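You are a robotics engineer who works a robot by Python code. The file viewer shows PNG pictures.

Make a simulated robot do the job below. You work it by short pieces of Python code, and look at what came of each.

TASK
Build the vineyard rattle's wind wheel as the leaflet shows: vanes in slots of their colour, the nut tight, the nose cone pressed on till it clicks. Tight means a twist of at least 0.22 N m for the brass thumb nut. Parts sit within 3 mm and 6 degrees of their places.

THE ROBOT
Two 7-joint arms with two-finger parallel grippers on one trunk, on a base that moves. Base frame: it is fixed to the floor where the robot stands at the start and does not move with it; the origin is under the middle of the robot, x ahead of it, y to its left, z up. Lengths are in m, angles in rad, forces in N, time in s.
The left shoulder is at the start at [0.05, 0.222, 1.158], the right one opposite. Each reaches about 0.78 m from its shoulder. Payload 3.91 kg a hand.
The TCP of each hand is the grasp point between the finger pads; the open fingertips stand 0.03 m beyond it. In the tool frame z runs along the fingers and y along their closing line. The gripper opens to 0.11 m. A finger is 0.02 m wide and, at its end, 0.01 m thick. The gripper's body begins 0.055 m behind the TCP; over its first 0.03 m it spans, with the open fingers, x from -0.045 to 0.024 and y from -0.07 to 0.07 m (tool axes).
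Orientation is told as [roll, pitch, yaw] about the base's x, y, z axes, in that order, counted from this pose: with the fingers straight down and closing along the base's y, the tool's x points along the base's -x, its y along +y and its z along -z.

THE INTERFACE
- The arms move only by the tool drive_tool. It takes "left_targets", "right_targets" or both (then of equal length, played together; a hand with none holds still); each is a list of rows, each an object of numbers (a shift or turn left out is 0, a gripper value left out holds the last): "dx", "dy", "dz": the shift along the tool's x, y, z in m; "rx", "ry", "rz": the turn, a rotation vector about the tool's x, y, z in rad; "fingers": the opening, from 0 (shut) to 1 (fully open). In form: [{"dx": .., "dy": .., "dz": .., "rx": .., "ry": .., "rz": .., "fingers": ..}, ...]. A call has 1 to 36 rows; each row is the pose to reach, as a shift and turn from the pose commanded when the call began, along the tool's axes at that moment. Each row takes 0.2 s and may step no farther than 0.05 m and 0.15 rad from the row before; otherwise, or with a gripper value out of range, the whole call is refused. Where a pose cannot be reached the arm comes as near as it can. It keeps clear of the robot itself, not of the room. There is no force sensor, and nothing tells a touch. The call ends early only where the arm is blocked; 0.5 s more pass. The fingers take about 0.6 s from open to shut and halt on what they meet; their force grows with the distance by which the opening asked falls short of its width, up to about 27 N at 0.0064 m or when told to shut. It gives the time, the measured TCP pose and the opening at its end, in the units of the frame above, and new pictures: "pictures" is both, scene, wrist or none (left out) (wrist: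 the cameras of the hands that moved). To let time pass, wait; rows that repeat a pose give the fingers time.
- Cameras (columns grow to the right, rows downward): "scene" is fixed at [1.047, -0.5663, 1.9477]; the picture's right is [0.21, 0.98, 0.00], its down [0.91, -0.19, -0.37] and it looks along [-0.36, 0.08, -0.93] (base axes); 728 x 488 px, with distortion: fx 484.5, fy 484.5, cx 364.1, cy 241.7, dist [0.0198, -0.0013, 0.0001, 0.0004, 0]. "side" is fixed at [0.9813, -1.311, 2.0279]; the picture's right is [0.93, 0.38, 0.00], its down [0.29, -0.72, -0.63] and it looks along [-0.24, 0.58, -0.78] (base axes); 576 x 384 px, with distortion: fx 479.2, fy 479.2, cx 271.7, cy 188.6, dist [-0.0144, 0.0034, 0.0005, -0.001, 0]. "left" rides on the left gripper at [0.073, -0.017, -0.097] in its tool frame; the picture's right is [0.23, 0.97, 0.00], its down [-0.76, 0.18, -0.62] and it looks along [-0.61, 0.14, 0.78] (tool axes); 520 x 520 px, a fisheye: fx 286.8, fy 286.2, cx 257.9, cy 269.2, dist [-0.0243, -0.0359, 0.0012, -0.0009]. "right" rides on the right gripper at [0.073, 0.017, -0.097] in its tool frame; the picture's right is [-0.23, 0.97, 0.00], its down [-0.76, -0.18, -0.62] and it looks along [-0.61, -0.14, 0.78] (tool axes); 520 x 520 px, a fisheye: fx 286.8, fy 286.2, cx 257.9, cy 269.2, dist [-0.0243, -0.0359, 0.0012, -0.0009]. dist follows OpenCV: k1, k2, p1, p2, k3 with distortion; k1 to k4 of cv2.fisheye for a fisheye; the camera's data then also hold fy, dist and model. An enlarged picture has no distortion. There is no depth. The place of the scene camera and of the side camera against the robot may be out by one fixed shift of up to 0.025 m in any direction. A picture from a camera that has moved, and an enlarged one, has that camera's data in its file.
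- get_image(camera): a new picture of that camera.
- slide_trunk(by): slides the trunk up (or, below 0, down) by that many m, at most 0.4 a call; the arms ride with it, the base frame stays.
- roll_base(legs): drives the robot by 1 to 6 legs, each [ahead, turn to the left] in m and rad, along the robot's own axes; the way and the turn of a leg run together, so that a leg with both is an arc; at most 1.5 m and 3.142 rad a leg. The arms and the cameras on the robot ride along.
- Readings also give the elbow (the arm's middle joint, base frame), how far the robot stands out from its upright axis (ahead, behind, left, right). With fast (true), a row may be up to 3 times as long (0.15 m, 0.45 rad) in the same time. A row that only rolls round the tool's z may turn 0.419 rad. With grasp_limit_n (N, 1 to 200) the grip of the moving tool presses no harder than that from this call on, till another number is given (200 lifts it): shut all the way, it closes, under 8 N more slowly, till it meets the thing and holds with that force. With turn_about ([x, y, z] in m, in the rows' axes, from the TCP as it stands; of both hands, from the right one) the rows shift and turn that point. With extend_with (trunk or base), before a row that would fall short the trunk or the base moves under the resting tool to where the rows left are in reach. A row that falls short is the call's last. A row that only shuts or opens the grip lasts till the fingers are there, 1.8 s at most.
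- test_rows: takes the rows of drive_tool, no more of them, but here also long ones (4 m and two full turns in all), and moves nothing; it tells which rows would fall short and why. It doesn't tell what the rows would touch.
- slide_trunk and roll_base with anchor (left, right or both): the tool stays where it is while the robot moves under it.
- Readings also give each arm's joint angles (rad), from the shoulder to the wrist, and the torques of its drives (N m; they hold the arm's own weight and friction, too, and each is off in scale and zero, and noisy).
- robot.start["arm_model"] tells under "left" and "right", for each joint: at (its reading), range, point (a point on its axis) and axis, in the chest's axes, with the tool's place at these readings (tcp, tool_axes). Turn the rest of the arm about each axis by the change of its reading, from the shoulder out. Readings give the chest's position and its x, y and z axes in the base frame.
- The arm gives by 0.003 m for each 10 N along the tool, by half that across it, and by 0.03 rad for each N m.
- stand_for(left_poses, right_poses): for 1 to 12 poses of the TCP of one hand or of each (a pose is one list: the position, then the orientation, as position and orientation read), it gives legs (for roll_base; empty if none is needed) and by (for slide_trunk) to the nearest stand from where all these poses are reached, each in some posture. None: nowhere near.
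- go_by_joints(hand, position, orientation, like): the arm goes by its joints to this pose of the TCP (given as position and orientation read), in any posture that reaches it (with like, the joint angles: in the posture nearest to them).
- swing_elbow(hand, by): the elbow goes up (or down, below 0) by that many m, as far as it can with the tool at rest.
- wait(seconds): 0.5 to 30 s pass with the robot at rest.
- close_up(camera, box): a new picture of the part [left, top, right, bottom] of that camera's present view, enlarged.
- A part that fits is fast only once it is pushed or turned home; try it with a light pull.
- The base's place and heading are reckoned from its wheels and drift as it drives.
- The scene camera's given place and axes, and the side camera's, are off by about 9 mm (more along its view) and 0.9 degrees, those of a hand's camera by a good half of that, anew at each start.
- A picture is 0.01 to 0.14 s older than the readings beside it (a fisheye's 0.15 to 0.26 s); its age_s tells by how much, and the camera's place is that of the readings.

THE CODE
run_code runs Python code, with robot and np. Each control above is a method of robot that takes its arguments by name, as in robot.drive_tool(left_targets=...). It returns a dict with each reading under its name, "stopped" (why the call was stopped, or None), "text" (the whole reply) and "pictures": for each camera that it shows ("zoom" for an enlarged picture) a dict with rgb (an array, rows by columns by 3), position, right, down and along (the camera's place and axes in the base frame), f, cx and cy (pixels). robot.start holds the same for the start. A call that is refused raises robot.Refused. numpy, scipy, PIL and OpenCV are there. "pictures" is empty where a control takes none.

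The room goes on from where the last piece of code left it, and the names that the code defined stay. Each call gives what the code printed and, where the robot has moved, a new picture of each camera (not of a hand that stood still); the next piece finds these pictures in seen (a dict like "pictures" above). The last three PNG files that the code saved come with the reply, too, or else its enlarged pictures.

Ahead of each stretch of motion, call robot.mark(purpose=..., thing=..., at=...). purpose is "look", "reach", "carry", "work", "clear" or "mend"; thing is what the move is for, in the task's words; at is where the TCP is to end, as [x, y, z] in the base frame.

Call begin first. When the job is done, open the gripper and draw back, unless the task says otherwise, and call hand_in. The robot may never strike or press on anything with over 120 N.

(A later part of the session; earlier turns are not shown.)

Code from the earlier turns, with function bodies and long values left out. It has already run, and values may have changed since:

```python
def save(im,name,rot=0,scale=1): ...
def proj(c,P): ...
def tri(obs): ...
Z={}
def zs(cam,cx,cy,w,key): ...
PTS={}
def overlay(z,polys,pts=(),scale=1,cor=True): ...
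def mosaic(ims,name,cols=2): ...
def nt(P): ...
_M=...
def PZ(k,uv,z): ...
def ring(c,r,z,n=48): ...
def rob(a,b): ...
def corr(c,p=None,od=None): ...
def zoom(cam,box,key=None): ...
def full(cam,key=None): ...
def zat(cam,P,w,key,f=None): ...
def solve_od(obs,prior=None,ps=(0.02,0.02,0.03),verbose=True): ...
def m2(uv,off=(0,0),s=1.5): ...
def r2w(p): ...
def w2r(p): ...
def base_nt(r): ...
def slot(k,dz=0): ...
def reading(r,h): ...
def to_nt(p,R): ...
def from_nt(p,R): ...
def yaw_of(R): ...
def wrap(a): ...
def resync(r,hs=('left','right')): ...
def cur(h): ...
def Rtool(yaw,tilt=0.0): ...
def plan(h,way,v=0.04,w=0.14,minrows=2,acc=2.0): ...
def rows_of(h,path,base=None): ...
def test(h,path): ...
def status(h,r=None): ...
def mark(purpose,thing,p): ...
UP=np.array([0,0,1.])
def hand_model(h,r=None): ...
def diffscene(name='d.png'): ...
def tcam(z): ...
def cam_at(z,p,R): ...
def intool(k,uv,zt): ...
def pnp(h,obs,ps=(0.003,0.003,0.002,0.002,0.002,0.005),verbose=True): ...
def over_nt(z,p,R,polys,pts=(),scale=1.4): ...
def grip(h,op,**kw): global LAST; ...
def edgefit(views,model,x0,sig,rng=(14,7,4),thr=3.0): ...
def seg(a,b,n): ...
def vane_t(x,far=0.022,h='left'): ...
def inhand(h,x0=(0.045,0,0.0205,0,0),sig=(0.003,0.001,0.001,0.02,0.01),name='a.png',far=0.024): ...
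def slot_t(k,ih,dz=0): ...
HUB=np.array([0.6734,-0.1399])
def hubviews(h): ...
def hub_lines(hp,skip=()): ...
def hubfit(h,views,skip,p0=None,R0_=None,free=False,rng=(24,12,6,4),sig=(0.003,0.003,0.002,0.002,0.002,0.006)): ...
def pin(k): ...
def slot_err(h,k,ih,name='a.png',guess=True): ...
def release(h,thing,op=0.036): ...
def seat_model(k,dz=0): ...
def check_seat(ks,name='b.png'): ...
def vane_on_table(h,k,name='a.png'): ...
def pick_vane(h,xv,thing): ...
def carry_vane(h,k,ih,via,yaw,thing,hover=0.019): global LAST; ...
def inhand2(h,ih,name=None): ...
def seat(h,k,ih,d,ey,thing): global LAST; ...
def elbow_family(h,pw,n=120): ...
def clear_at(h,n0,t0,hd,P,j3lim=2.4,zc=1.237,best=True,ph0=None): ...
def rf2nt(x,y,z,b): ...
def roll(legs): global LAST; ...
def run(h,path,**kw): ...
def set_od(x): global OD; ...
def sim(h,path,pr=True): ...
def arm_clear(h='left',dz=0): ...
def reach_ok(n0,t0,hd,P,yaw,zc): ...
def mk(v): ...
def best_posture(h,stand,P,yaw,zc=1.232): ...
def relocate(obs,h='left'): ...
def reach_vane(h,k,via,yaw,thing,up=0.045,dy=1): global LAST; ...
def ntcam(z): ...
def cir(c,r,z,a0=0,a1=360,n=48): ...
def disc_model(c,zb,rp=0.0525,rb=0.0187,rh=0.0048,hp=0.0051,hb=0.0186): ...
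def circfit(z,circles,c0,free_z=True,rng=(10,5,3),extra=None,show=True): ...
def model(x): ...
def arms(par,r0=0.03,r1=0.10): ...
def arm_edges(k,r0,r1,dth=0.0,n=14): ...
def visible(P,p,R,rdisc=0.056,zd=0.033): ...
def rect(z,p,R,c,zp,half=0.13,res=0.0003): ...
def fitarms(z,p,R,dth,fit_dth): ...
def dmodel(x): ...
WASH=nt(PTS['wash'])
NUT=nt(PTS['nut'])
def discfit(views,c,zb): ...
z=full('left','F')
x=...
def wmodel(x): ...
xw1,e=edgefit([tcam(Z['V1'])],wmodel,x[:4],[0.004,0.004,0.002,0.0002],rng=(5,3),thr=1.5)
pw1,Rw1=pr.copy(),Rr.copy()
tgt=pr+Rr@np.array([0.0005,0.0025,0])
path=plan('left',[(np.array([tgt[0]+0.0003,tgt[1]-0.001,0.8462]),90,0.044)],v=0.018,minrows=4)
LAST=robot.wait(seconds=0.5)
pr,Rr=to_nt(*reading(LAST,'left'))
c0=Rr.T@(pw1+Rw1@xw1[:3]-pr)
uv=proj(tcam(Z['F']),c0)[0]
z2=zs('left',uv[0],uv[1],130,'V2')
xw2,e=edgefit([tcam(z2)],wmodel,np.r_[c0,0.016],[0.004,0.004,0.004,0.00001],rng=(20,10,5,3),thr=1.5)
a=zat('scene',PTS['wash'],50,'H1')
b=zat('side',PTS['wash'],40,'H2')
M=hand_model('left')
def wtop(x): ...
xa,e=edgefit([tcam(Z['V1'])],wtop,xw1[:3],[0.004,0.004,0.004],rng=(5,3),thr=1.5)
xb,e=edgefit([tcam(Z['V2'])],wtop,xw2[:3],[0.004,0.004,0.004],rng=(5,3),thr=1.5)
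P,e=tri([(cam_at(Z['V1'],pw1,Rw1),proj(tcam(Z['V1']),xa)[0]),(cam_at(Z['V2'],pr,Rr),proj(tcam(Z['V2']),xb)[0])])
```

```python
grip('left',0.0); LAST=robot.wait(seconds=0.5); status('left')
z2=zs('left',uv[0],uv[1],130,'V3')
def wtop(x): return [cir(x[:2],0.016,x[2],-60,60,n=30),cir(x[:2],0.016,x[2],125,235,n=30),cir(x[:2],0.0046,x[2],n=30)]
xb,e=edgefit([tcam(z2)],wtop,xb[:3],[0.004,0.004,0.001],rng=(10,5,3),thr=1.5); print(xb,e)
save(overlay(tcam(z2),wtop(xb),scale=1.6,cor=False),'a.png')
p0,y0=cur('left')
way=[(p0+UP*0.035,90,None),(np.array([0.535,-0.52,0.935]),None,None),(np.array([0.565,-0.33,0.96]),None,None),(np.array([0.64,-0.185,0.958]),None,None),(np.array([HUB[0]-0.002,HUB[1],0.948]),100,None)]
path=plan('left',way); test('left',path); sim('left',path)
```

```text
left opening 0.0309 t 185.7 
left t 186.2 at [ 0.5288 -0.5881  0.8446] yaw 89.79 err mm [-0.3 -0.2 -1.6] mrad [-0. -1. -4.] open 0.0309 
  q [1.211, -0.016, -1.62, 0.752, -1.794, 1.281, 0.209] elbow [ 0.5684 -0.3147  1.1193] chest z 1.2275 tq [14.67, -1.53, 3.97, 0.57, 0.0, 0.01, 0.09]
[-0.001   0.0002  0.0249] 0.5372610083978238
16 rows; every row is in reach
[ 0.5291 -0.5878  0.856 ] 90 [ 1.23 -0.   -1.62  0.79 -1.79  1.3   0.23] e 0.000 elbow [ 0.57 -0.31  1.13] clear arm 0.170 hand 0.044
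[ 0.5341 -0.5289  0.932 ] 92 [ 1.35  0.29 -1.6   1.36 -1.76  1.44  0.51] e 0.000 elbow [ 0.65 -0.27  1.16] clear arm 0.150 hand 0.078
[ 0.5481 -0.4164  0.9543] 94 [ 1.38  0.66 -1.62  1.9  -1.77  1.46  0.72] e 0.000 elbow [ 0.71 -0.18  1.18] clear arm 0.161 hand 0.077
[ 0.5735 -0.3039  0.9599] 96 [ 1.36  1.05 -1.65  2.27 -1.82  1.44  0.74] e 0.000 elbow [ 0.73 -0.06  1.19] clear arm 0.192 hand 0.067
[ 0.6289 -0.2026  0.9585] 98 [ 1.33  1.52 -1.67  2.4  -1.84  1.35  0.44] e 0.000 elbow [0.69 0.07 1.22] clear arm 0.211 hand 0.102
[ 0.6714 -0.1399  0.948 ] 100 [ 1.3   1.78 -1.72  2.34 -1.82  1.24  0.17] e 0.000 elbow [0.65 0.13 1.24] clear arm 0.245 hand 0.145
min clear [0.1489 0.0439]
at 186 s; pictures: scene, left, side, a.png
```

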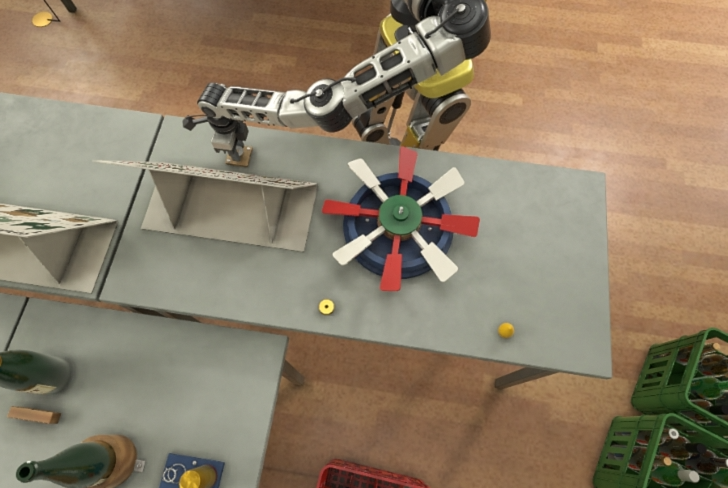

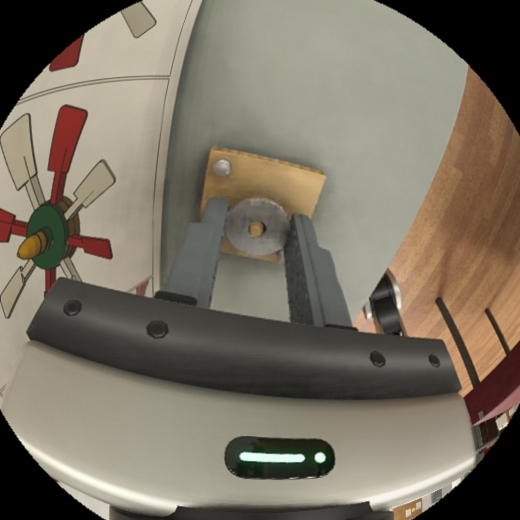

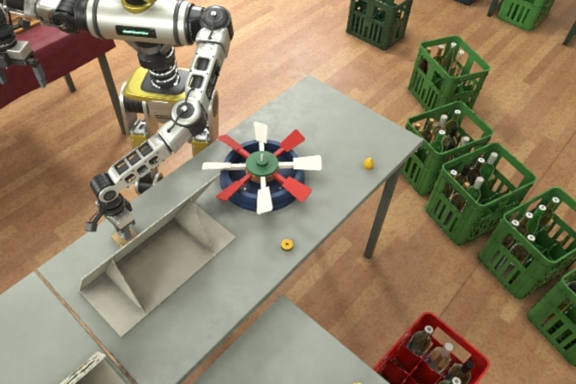

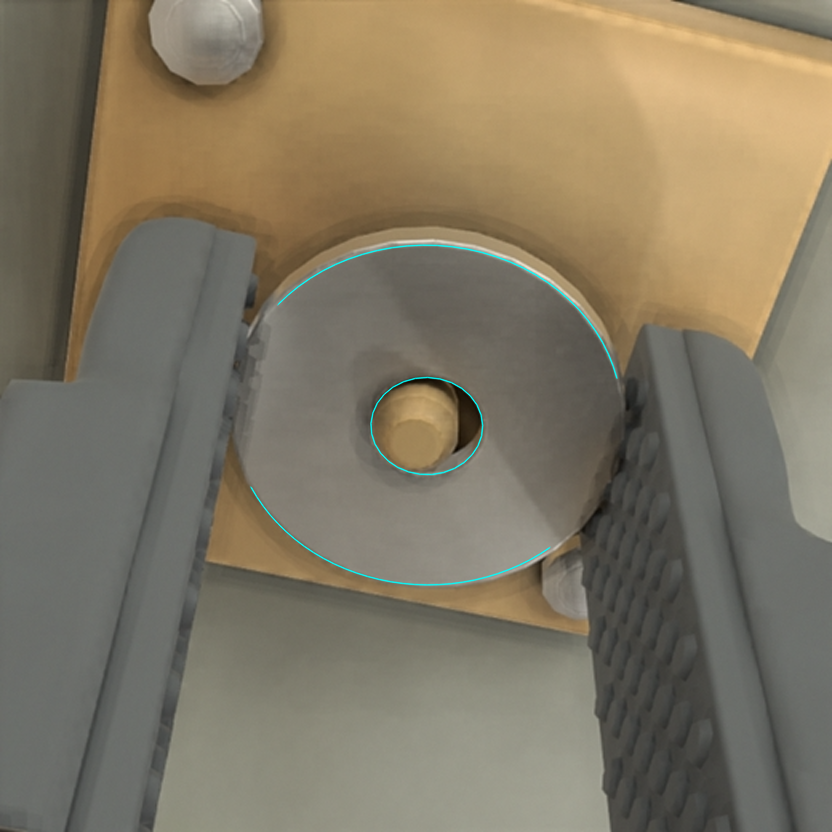

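```python
WH=xb.copy(); YS=240
R=Rtool(np.radians(YS)); pv=np.array([0.6728-0.002,-0.1397,0.950])-R@np.array([0.066,0,0]); print(pv)
way=[(p0+np.array([0.0006,0,0.03]),90,None),(np.array([0.533,-0.53,0.93]),115,None),(np.array([0.555,-0.36,0.958]),None,None),(pv,YS,None)]
path=plan('left',way); test('left',path); sim('left',path); print(_M['left']['rg'])
```

```text
[ 0.6378 -0.1969  0.95  ]
22 rows; every row is in reach
[ 0.5293 -0.5878  0.8562] 90 [ 1.23 -0.   -1.62  0.79 -1.79  1.3   0.23] e 0.000 elbow [ 0.57 -0.31  1.13] clear arm 0.169 hand 0.044
[ 0.5318 -0.5499  0.9201] 107 [ 1.33  0.21 -1.6   1.22 -1.76  1.42  0.71] e 0.000 elbow [ 0.63 -0.28  1.16] clear arm 0.153 hand 0.074
[ 0.5364 -0.4897  0.9417] 130 [ 1.36  0.42 -1.61  1.57 -1.76  1.45  1.27] e 0.000 elbow [ 0.67 -0.24  1.17] clear arm 0.149 hand 0.062
[ 0.5443 -0.4227  0.9537] 154 [ 1.38  0.63 -1.62  1.88 -1.77  1.47  1.77] e 0.000 elbow [ 0.7  -0.18  1.18] clear arm 0.160 hand 0.049
[ 0.5556 -0.3572  0.958 ] 177 [ 1.37  0.84 -1.63  2.12 -1.8   1.46  2.21] e 0.000 elbow [ 0.72 -0.12  1.18] clear arm 0.178 hand 0.036
[ 0.5773 -0.2955  0.9575] 201 [ 1.35  1.09 -1.65  2.29 -1.83  1.43  2.56] e 0.000 elbow [ 0.73 -0.05  1.19] clear arm 0.191 hand 0.092
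[ 0.6111 -0.2355  0.9546] 224 [ 1.33  1.37 -1.67  2.37 -1.85  1.37  2.78] e 0.000 elbow [0.71 0.03 1.21] clear arm 0.196 hand 0.088
[ 0.6378 -0.1969  0.95  ] 240 [ 1.31  1.55 -1.69  2.37 -1.85  1.32  2.88] e 0.000 elbow [0.69 0.08 1.22] clear arm 0.208 hand 0.093
min clear [0.1488 0.0358]
[[-1.1519  2.9671]
 [-0.4014  2.5656]
 [-2.5656  2.5656]
 [ 0.0349  2.5133]
 [-2.8623  2.8623]
 [-2.0071  2.0071]
 [-3.002   3.002 ]]
at 186 s; pictures: scene, side
```

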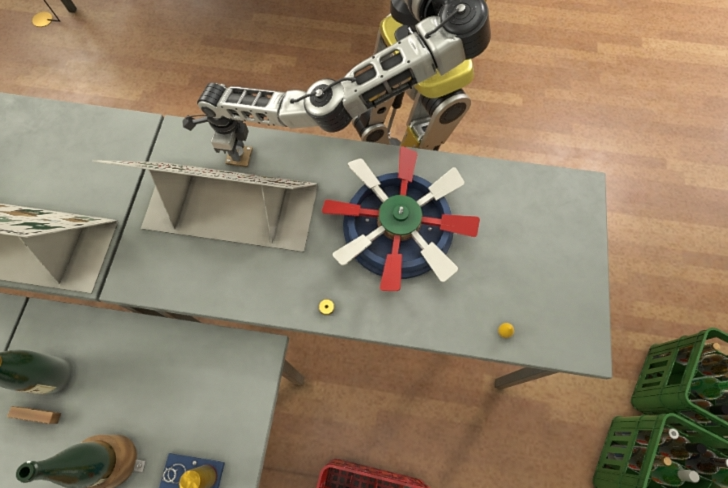

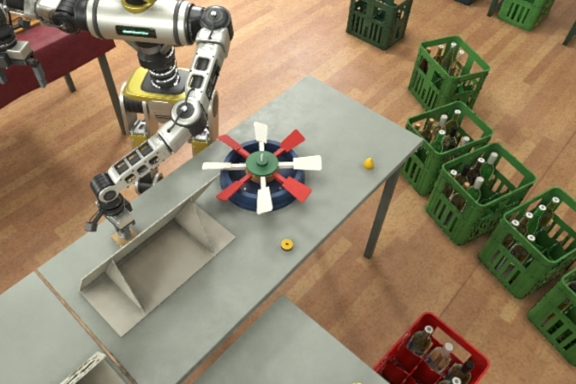

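```python
YS=220; pv=np.array([0.633,-0.193,0.950])
way=[(p0+np.array([0.0006,0,0.03]),90,None),(np.array([0.532,-0.53,0.93]),105,None),(np.array([0.552,-0.36,0.958]),None,None),(pv,YS,None)]
path=plan('left',way); test('left',path)
mark('carry','washer',[HUB[0],HUB[1],0.917])
run('left',path); LAST=robot.wait(seconds=0.5); status('left')
pr,Rr=to_nt(*reading(LAST,'left'))
z=full('left','E0'); uvs=proj(cam_at(z,pr,Rr),np.array([HUB[0],HUB[1],0.911]))[0]; print(uvs)
z2=zs('left',uvs[0],uvs[1],90,'E1'); z3=zs('left',uv[0],uv[1],130,'V4')
xb,e=edgefit([tcam(z3)],wtop,WH,[0.004,0.004,0.001],rng=(10,5,3),thr=1.5); print(xb,WH,e)
mosaic([overlay(cam_at(z2,pr,Rr),[cir(HUB,0.003,0.911)],cor=False,scale=1.4),overlay(tcam(z3),wtop(WH),scale=1.4,cor=False)],'a.png')
```

```text
20 rows; every row is in reach
NOTE ["left joints allow a turn about the tool's z of: [5.411, -0.349]"]
left t 190.7 at [ 0.632  -0.1937  0.9489] yaw 219.69 err mm [-1.  -0.7 -1.1] mrad [-2. -3. -5.] open 0.0309 
  q [1.155, 1.569, -1.532, 2.4, -1.857, 1.319, 2.534] elbow [0.6878 0.0809 1.2174] chest z 1.225 tq [3.89, 3.59, 4.28, 1.01, -0.1, -0.03, 0.04]
left t 191.2 at [ 0.6321 -0.1938  0.9492] yaw 219.63 err mm [-0.9 -0.8 -0.8] mrad [-2. -3. -6.] open 0.0309 
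  q [1.157, 1.567, -1.532, 2.4, -1.857, 1.319, 2.532] elbow [0.6871 0.0791 1.2163] chest z 1.225 tq [4.67, 2.69, 4.35, 0.73, 0.0, 0.05, 0.08]
[258.4464  87.1558]
[-0.      0.0001  0.0232] [-0.001   0.0002  0.0249] 0.578479227905213
at 191 s; pictures: scene, left, side, a.png
```

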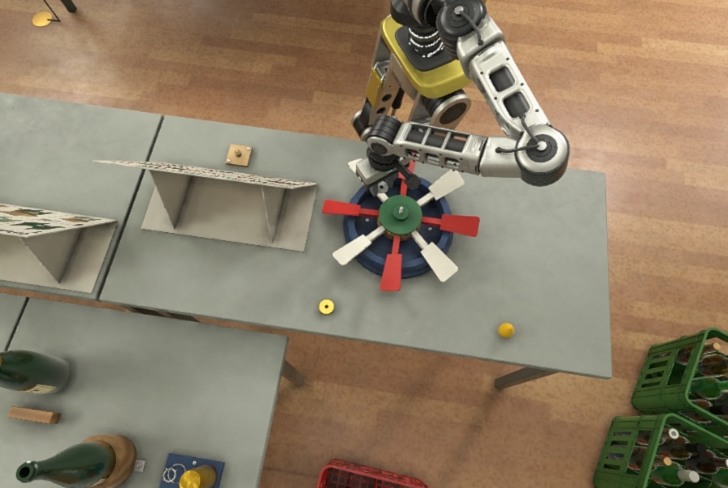

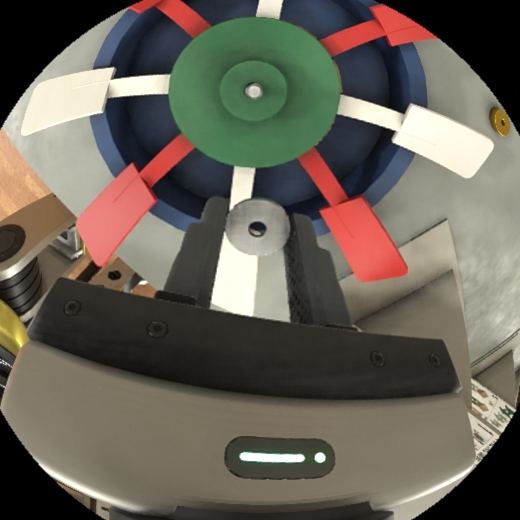

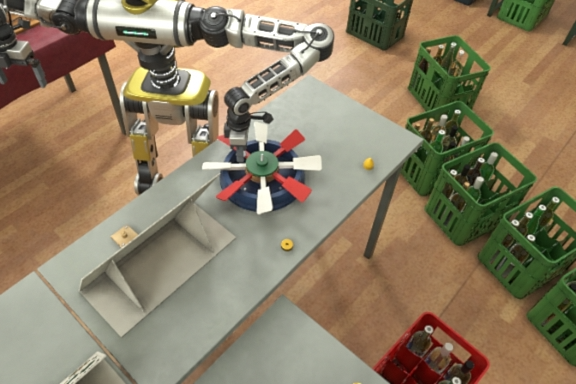

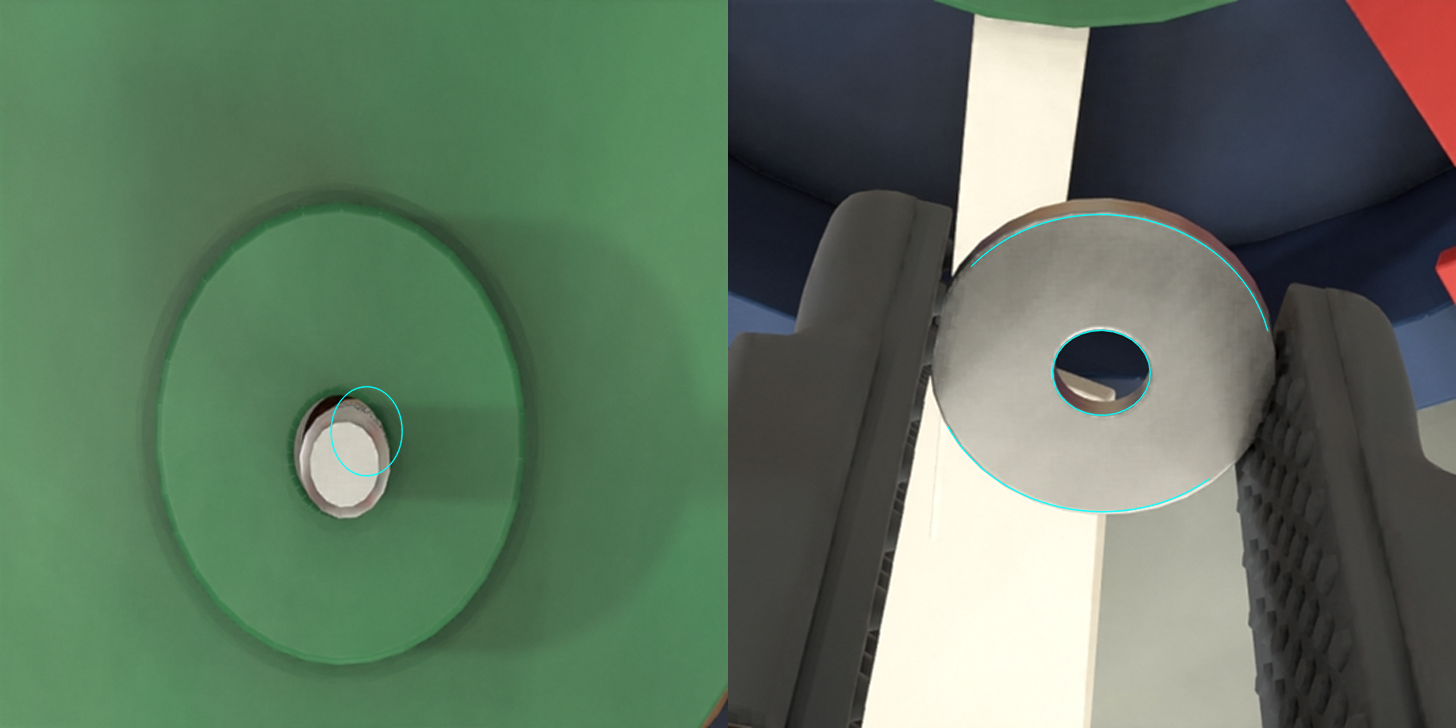

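```python
def wsil(x): return [cir(x[:2],0.016,x[2]+x[3],-55,35,n=30),cir(x[:2],0.016,x[2],125,235,n=30),cir(x[:2],0.0157,x[2],-60,40,n=30),cir(x[:2],x[4],x[2],-80,60,n=16)]
xw,e=edgefit([tcam(Z['V4'])],wsil,np.r_[xb,0.003,0.0046],[0.004,0.004,0.004,0.001,0.0004],rng=(4,2.5,2),thr=1.0); print(xw,e)
zt=pr[2]+0.001-0.911
xs,e,im=circfit(Z['E1'],[(0.003,0,0,360)],np.r_[intool('E1',m2((345,463),(0,0),1.4),zt)[:2],zt],free_z=False,rng=(6,3)); print(xs,e)
xbo,e,im2=circfit(Z['E1'],[(0.0184,0,0,360)],np.r_[intool('E1',m2((340,432),(0,0),1.4),zt+0.026)[:2],zt+0.026],free_z=True,rng=(10,6,3)); print(xbo,e)
ST=pr+Rr@xs; BO=pr+Rr@xbo; print('stud',ST,'boss',BO)
mosaic([im2,overlay(tcam(Z['V4']),wsil(xw),scale=1.4,cor=False)],'a.png')
```

```text
[ 0.0008 -0.0002  0.022   0.002   0.0044] 0.45462189355881033
[ 0.0634 -0.0166  0.0392] 0.4959753925002783
[ 0.0642 -0.0175  0.0599] 0.6268948328446167
stud [ 0.6705 -0.1406  0.91  ] boss [ 0.6706 -0.1394  0.8893]
at 191 s; pictures: a.png
```

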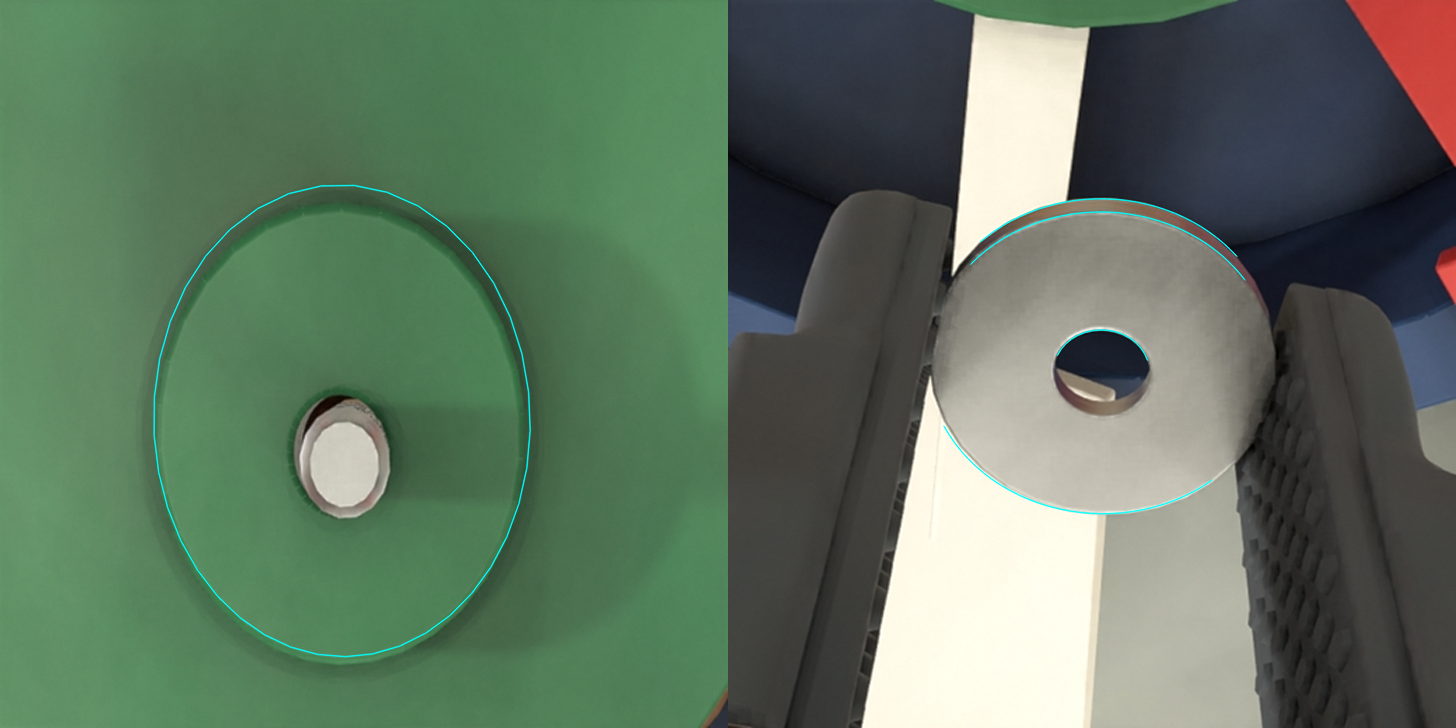

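```python
WH=np.array([0.0003,-0.0001,0.0228])
goal=ST-Rr@np.array([WH[0],WH[1],0]); pc,_=cur('left'); err=pr-pc; print(goal,err)
path=plan('left',[(np.array([goal[0]-err[0],goal[1]-err[1],0.940]),YS,None)],v=0.025,minrows=4)
run('left',path); LAST=robot.wait(seconds=0.5); status('left')
pr,Rr=to_nt(*reading(LAST,'left')); print('hole minus stud mm',(pr+Rr@(WH+[0,0,0.0027])-ST)*1000, 'stud in tool',Rr.T@(ST-pr))
z3=zs('left',uv[0],uv[1]-15,110,'V5')
save(overlay(cam_at(z3,pr,Rr),[cir(ST,0.003,ST[2]),cir(ST,0.004,ST[2]-0.001),cir(ST,0.004,ST[2]-0.026),cir(ST+[0,0.0008,0],0.0184,ST[2]-0.026)],scale=1.8,cor=False),'a.png')
```

```text
[ 0.6703 -0.1409  0.91  ] [-0.0009 -0.0008 -0.0008]
NOTE ["left joints allow a turn about the tool's z of: [5.236, -0.698]"]
left t 192.4 at [ 0.6693 -0.1397  0.9422] yaw 219.63 err mm [-1.9  0.3  2.2] mrad [-2. -3. -6.] open 0.0309 
  q [1.101, 1.78, -1.56, 2.34, -1.827, 1.183, 2.274] elbow [0.6529 0.126  1.2437] chest z 1.225 tq [2.33, 3.89, 4.52, 0.64, 0.0, -0.03, 0.11]
left t 192.9 at [ 0.6691 -0.1399  0.9423] yaw 219.63 err mm [-2.1  0.1  2.3] mrad [-2. -3. -6.] open 0.0309 
  q [1.101, 1.78, -1.56, 2.342, -1.827, 1.183, 2.278] elbow [0.6553 0.1223 1.244 ] chest z 1.225 tq [2.88, 3.62, 4.67, 0.82, 0.01, 0.05, 0.06]
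hole minus stud mm [-1.1844  0.9178  6.7864] stud in tool [0.0006 0.0013 0.0323]
at 193 s; pictures: scene, left, side, a.png
```

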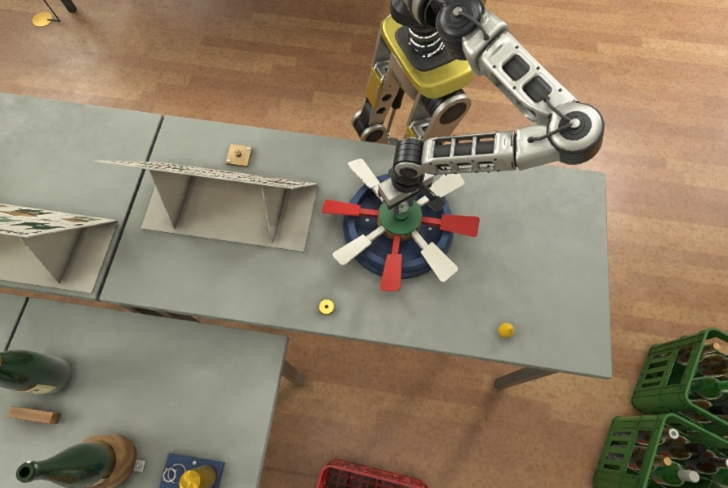

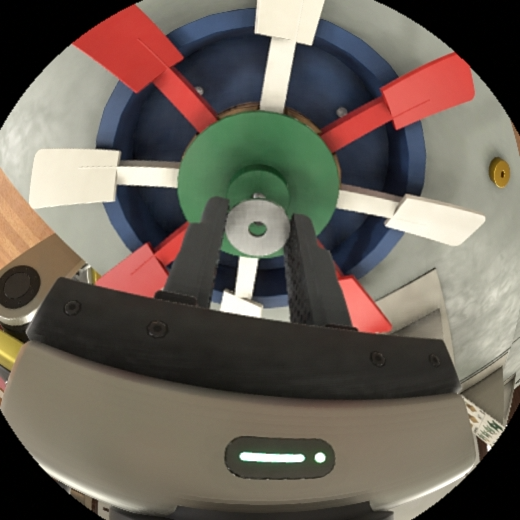

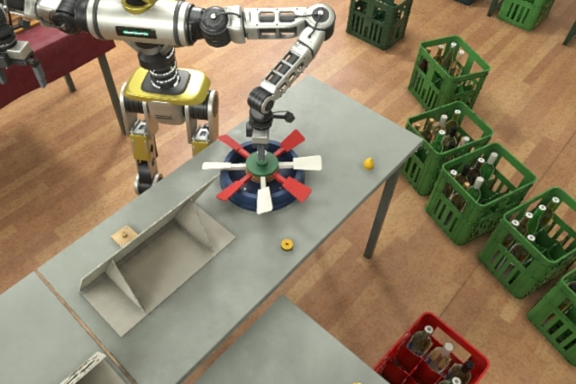

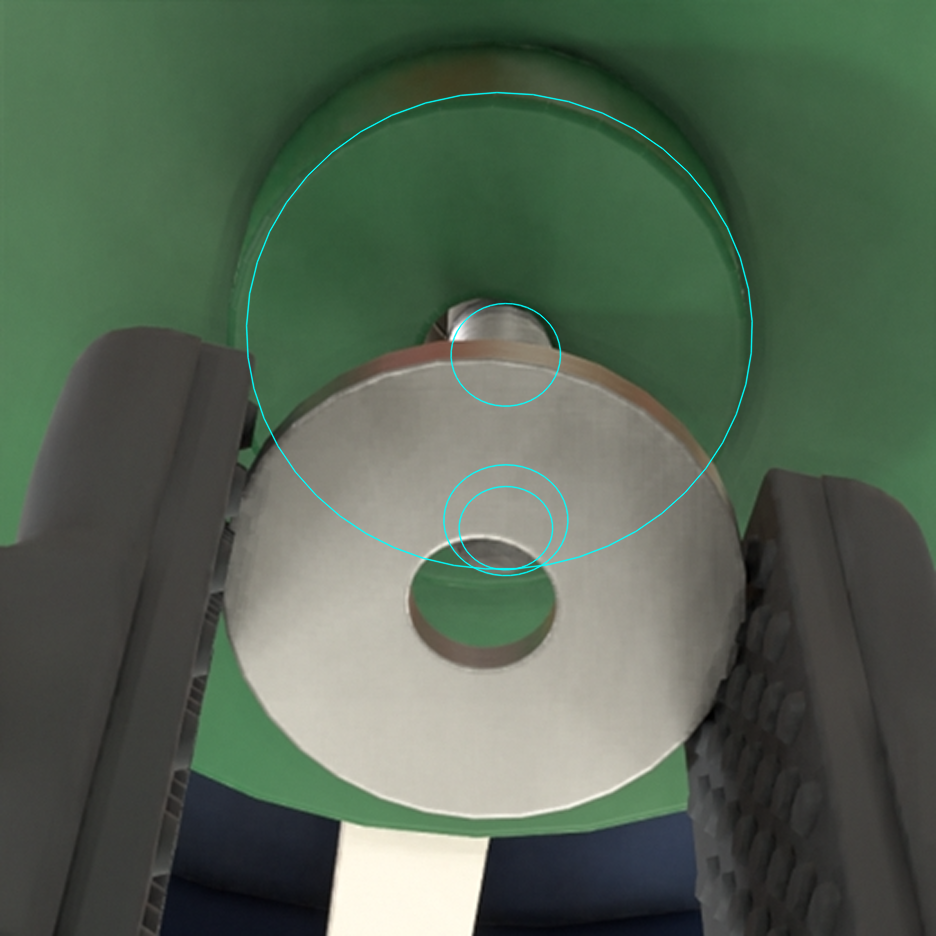

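```python
ST=ST+Rr@np.array([0.0001,-0.0003,0])
pc,_=cur('left')
path=plan('left',[(pc+np.array([0.0008,-0.0007,-0.0045]),YS,None)],v=0.006,minrows=2,acc=1.0)
run('left',path); LAST=robot.wait(seconds=0.5)
pr,Rr=to_nt(*reading(LAST,'left')); print('hole minus stud mm',(pr+Rr@(WH+[0,0,0.0027])-ST)*1000, 'stud in tool',Rr.T@(ST-pr))
z3=zs('left',uv[0],uv[1]-10,90,'V6')
save(overlay(cam_at(z3,pr,Rr),[cir(ST,0.003,ST[2]),cir(ST,0.004,ST[2]-0.001),cir(ST,0.004,ST[2]-0.026)],scale=1.8,cor=False),'a.png')
```

```text
NOTE ["left joints allow a turn about the tool's z of: [5.236, -0.698]"]
left t 193.6 at [ 0.6715 -0.1401  0.9344] yaw 219.63 err mm [-0.5  0.6 -1.1] mrad [-2. -3. -6.] open 0.0309 
  q [1.093, 1.766, -1.571, 2.328, -1.843, 1.169, 2.281] elbow [0.6545 0.1241 1.2441] chest z 1.225 tq [2.34, 3.94, 4.43, 0.67, -0.08, -0.02, 0.08]
hole minus stud mm [ 1.1203  0.5117 -1.0128] stud in tool [-0.0009 -0.0004  0.0245]
at 194 s; pictures: scene, left, side, a.png
```

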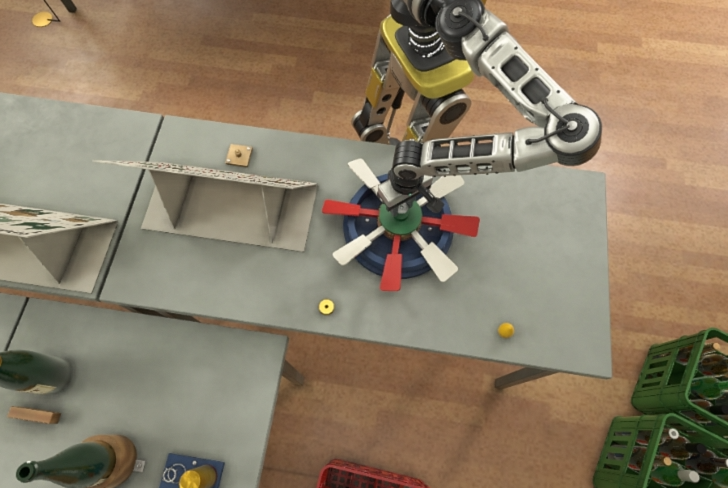

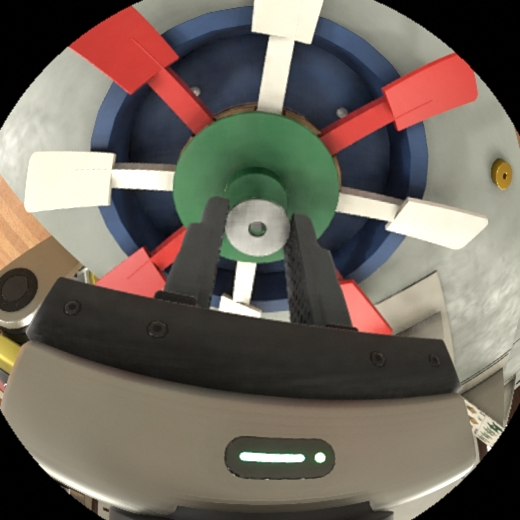

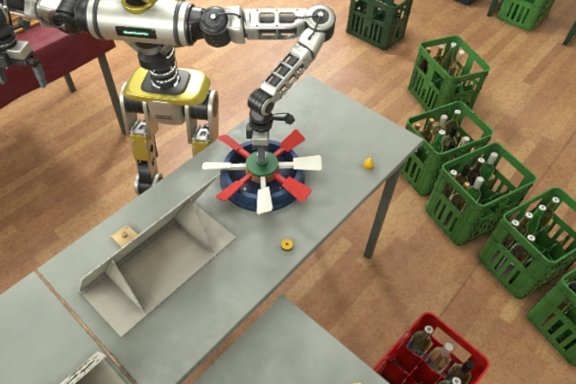

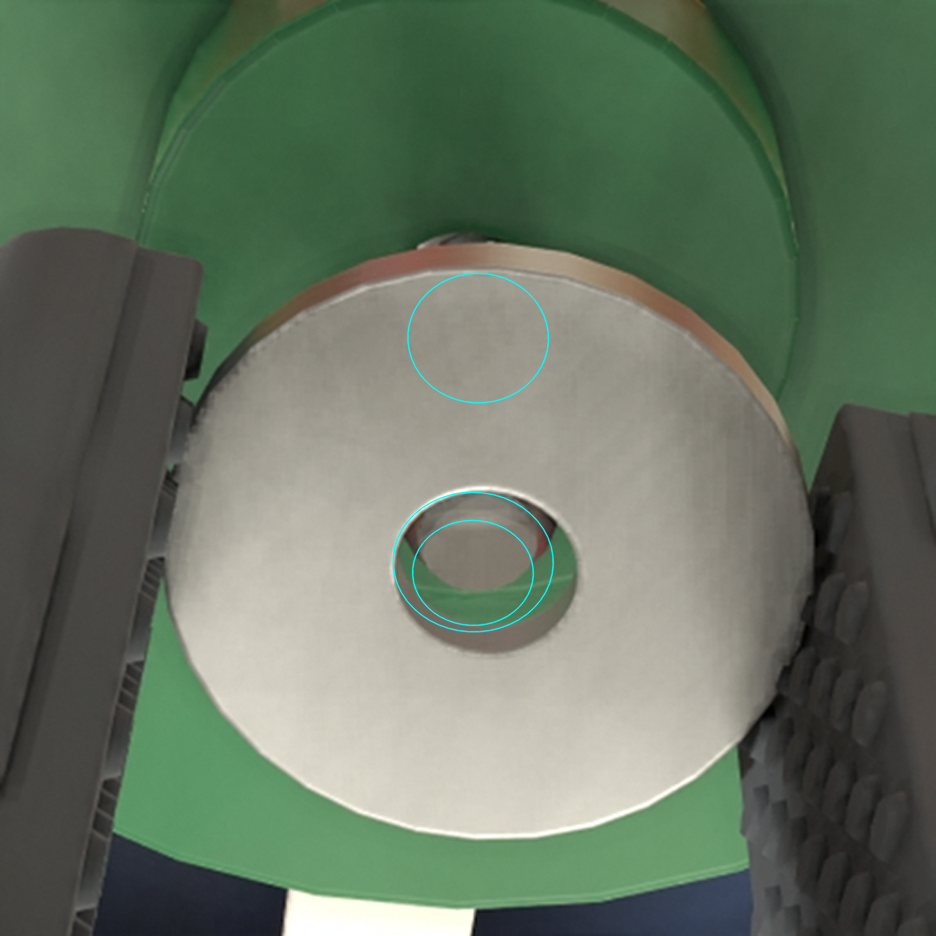

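```python
pc,_=cur('left')
path=plan('left',[(pc+np.array([-0.0002,0.0002,-0.005]),YS,None)],v=0.005,minrows=2,acc=1.0)
run('left',path); LAST=robot.wait(seconds=0.5)
pr,Rr=to_nt(*reading(LAST,'left')); print('stud in tool',Rr.T@(ST-pr))
z3=zs('left',uv[0],uv[1]-10,90,'V7')
save(overlay(cam_at(z3,pr,Rr),[cir(ST,0.003,ST[2])],scale=1.8,cor=False),'a.png')
```

```text
NOTE ["left joints allow a turn about the tool's z of: [5.236, -0.698]"]
left t 195.1 at [ 0.6706 -0.1404  0.9303] yaw 219.63 err mm [-1.1  0.2 -0.2] mrad [-2. -3. -6.] open 0.0309 
  q [1.084, 1.758, -1.58, 2.321, -1.855, 1.155, 2.288] elbow [0.6587 0.1218 1.2416] chest z 1.225 tq [2.4, 3.87, 4.17, 0.52, -0.06, -0.02, 0.12]
stud in tool [-0.0002 -0.0003  0.0203]
at 196 s; pictures: scene, left, side, a.png
```

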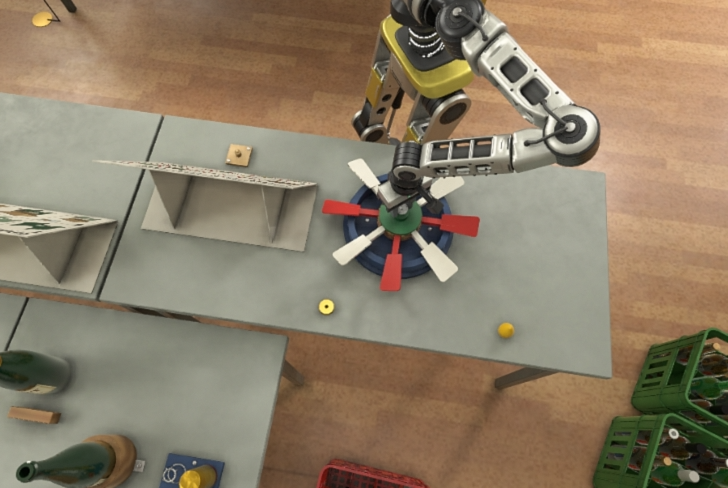

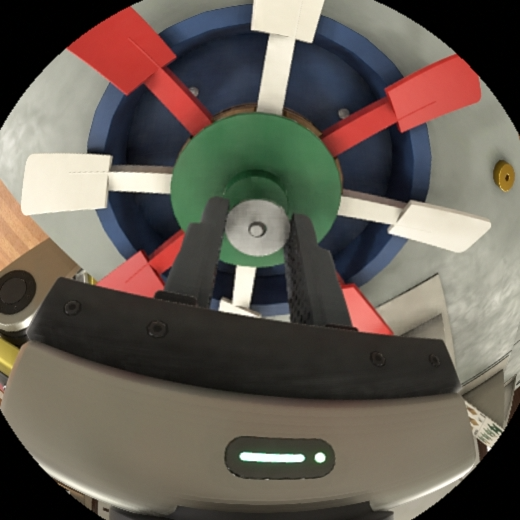

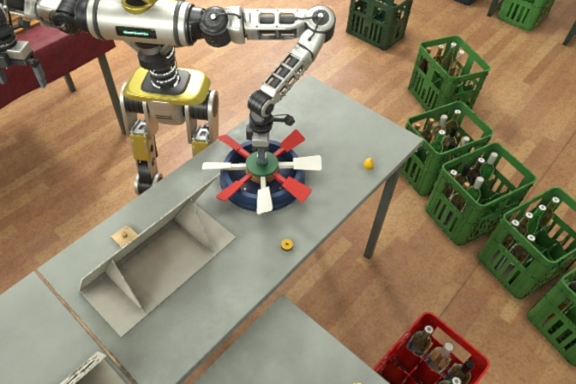

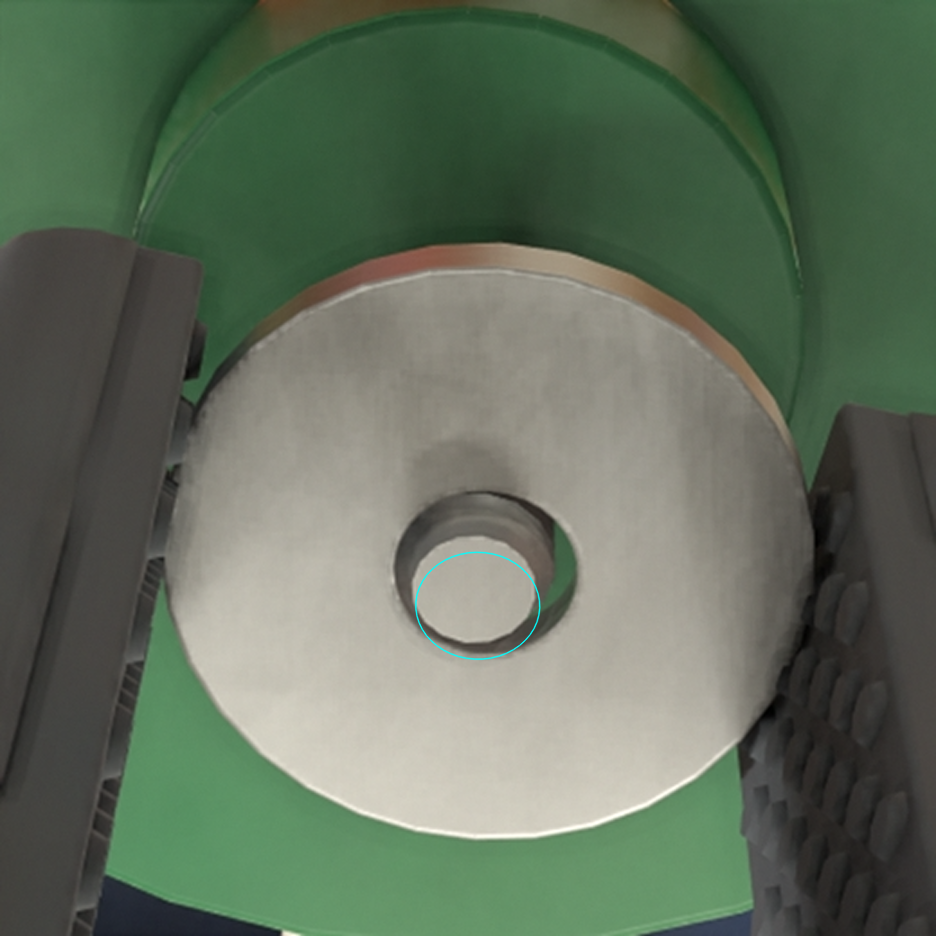

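```python
pc,_=cur('left'); STC=pc+Rtool(np.radians(YS))@np.array([0.0003,-0.0005,0.021]); print('stud in cmd frame',STC)
path=plan('left',[(pc+np.array([-0.0002,0.0003,-0.0153]),YS,None)],v=0.008,minrows=3,acc=1.0)
run('left',path)
release('left','washer',op=0.046); LAST=robot.wait(seconds=0.5); status('left')
z3=zs('left',uv[0],uv[1],110,'V8')
a=zat('scene',PTS['nut'],36,'N1'); b=zat('side',PTS['nut'],30,'N2')
M=[ring(NUT,0.0175,NUT[2]),ring(NUT,0.0042,NUT[2])]
save(z3,'a.png',scale=1.6); mosaic([overlay(a,M,scale=1.2),overlay(b,M,scale=1.5)],'b.png')
```

```text
stud in cmd frame [ 0.6717 -0.14    0.9095]
NOTE ["left joints allow a turn about the tool's z of: [5.236, -0.698]"]
left t 196.5 at [ 0.6722 -0.1407  0.9167] yaw 219.63 err mm [ 0.6 -0.5  1.5] mrad [-2. -3. -6.] open 0.0309 
  q [1.058, 1.733, -1.606, 2.293, -1.89, 1.115, 2.297] elbow [0.6636 0.1148 1.2384] chest z 1.225 tq [3.06, 4.44, 4.42, 0.05, -0.28, 0.02, 0.02]
left opening 0.0459 t 197.1 
left t 197.6 at [ 0.6723 -0.1421  0.9166] yaw 220.09 err mm [ 0.7 -1.8  1.4] mrad [-3.  2.  2.] open 0.0459 
  q [1.058, 1.731, -1.606, 2.292, -1.888, 1.115, 2.304] elbow [0.6615 0.1141 1.2376] chest z 1.225 tq [2.8, 4.81, 4.36, 0.93, 0.0, 0.05, 0.07]
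at 198 s; pictures: scene, left, side, a.png, b.png
```

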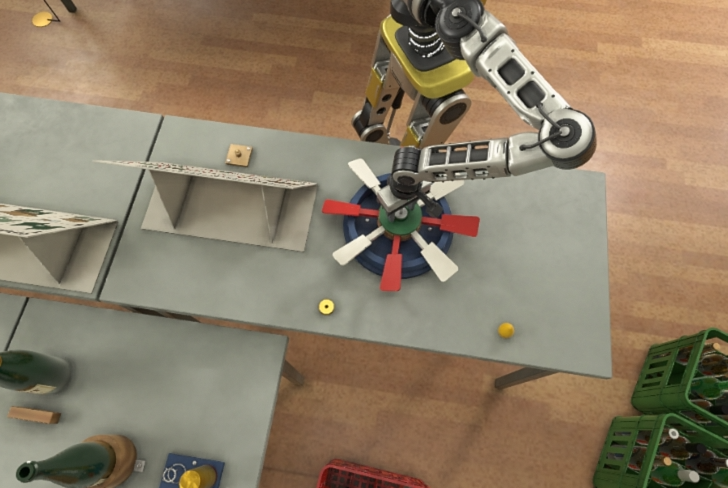

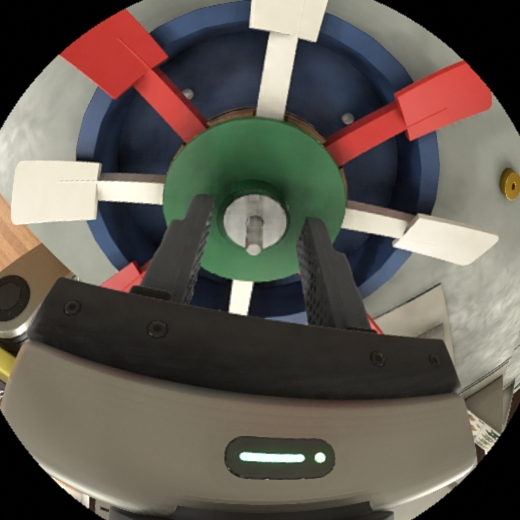

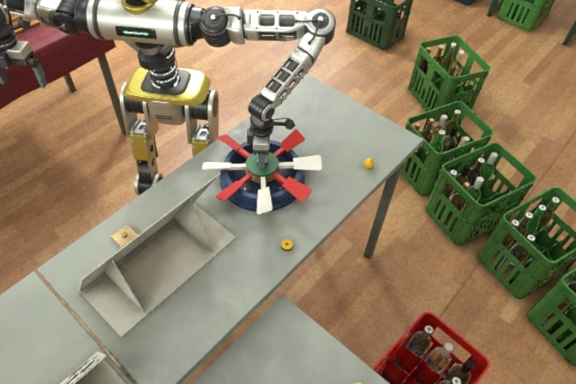

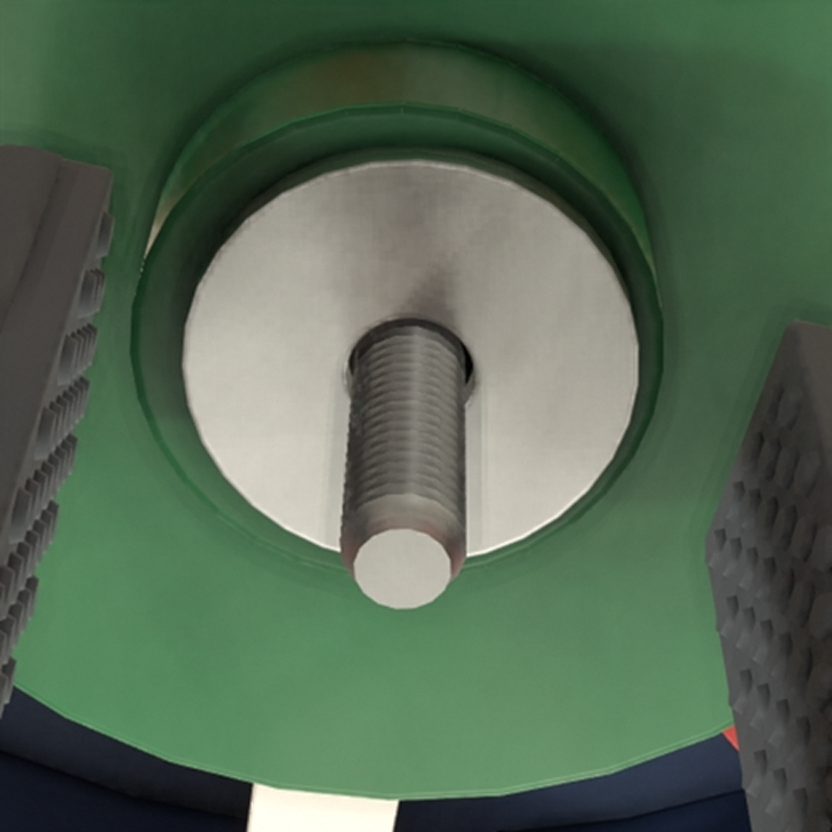

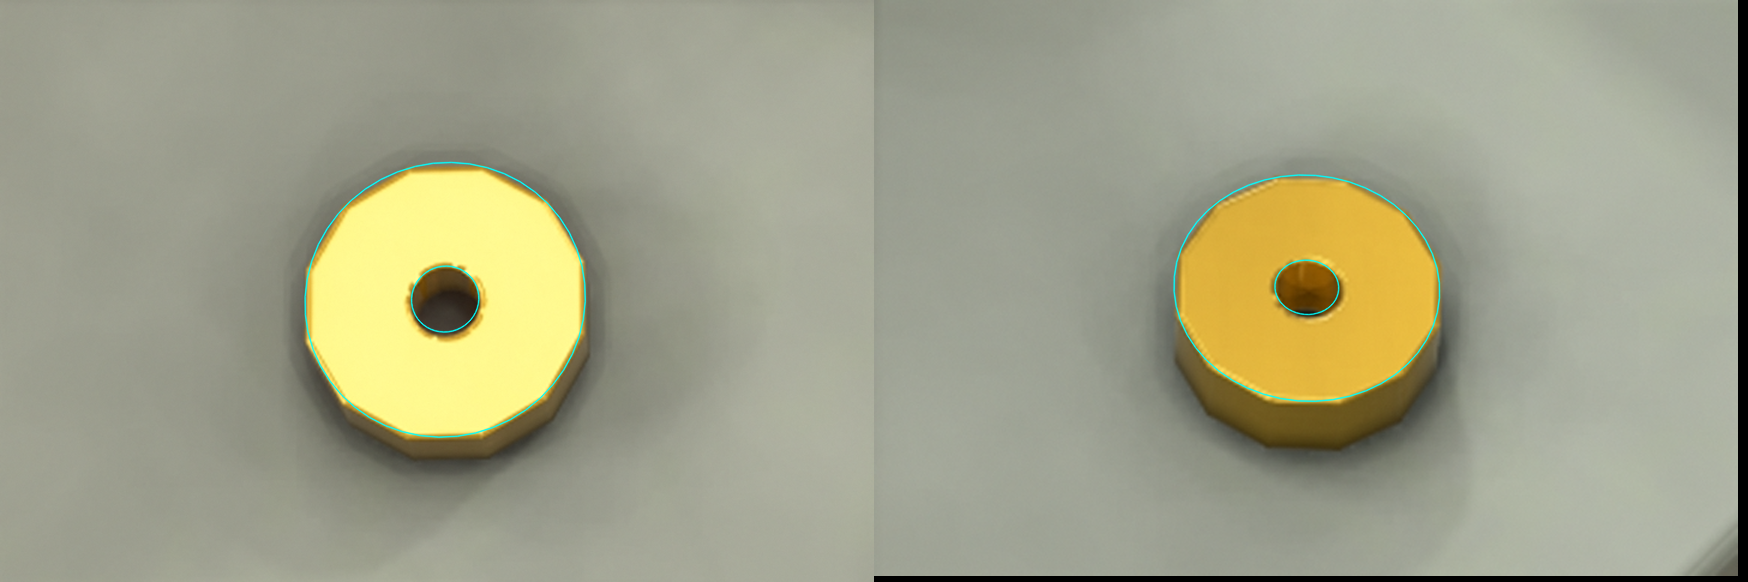

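```python
V=np.array([(410,170),(487,169),(549,203),(583,262),(584,335),(549,398),(483,436),(406,438),(343,402),(307,341),(308,269),(346,208)])
Pv=np.array([PZ('N1',m2(v,(0,0),1.2),NUT[2]) for v in V]); c=Pv.mean(0); d=Pv-c
an=np.degrees(np.arctan2(d[:,1],d[:,0])); a0=np.degrees(np.angle(np.exp(1j*np.radians(an)*12).mean()))/12
print(c,np.hypot(d[:,0],d[:,1]).mean(),'vertex angle mod 30',a0,'flat normal',a0+15)
# reference: stud, washer, boss and plate in the tool frame
zf=full('left','R0'); z4=zs('left',255,200,240,'R1')
def stack(x):
    return [cir(x[0:2],0.003,x[2],n=24),cir(x[3:5],0.016,x[5],-130,110),cir(x[6:8],0.0184,x[5]+0.003,-120,100),cir(x[6:8],0.0518,x[5]+0.016,-75,55),cir(x[6:8],0.0518,x[5]+0.016,150,200,n=16)]
x0=np.r_[intool('V8',m2((402,568),(0,0),1.6),0.007)[:2],0.007,intool('V8',m2((411,357),(0,0),1.6),0.031)[:2],0.031,intool('V8',m2((398,340),(0,0),1.6),0.034)[:2]]
xr,e=edgefit([tcam(Z['V8']),tcam(z4)],stack,x0,[0.002,0.002,0.002,0.002,0.002,0.002,0.002,0.002],rng=(8,5,3),thr=1.0); print(x0,xr,e)
mosaic([overlay(tcam(Z['V8']),stack(xr),scale=1.5,cor=False),overlay(tcam(z4),stack(xr),scale=1.5,cor=False)],'a.png')
```

```text
[ 0.9076 -0.2825  0.8115] 0.017772912176943625 vertex angle mod 30 -5.372636190349058 flat normal 9.62736380965094
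[-0.0011 -0.0012  0.007   0.0003 -0.0014  0.031  -0.0002 -0.0023] [-0.0012 -0.0012  0.007  -0.0005 -0.0013  0.0297 -0.001  -0.0028] 0.417685546763673
at 198 s; pictures: a.png
```

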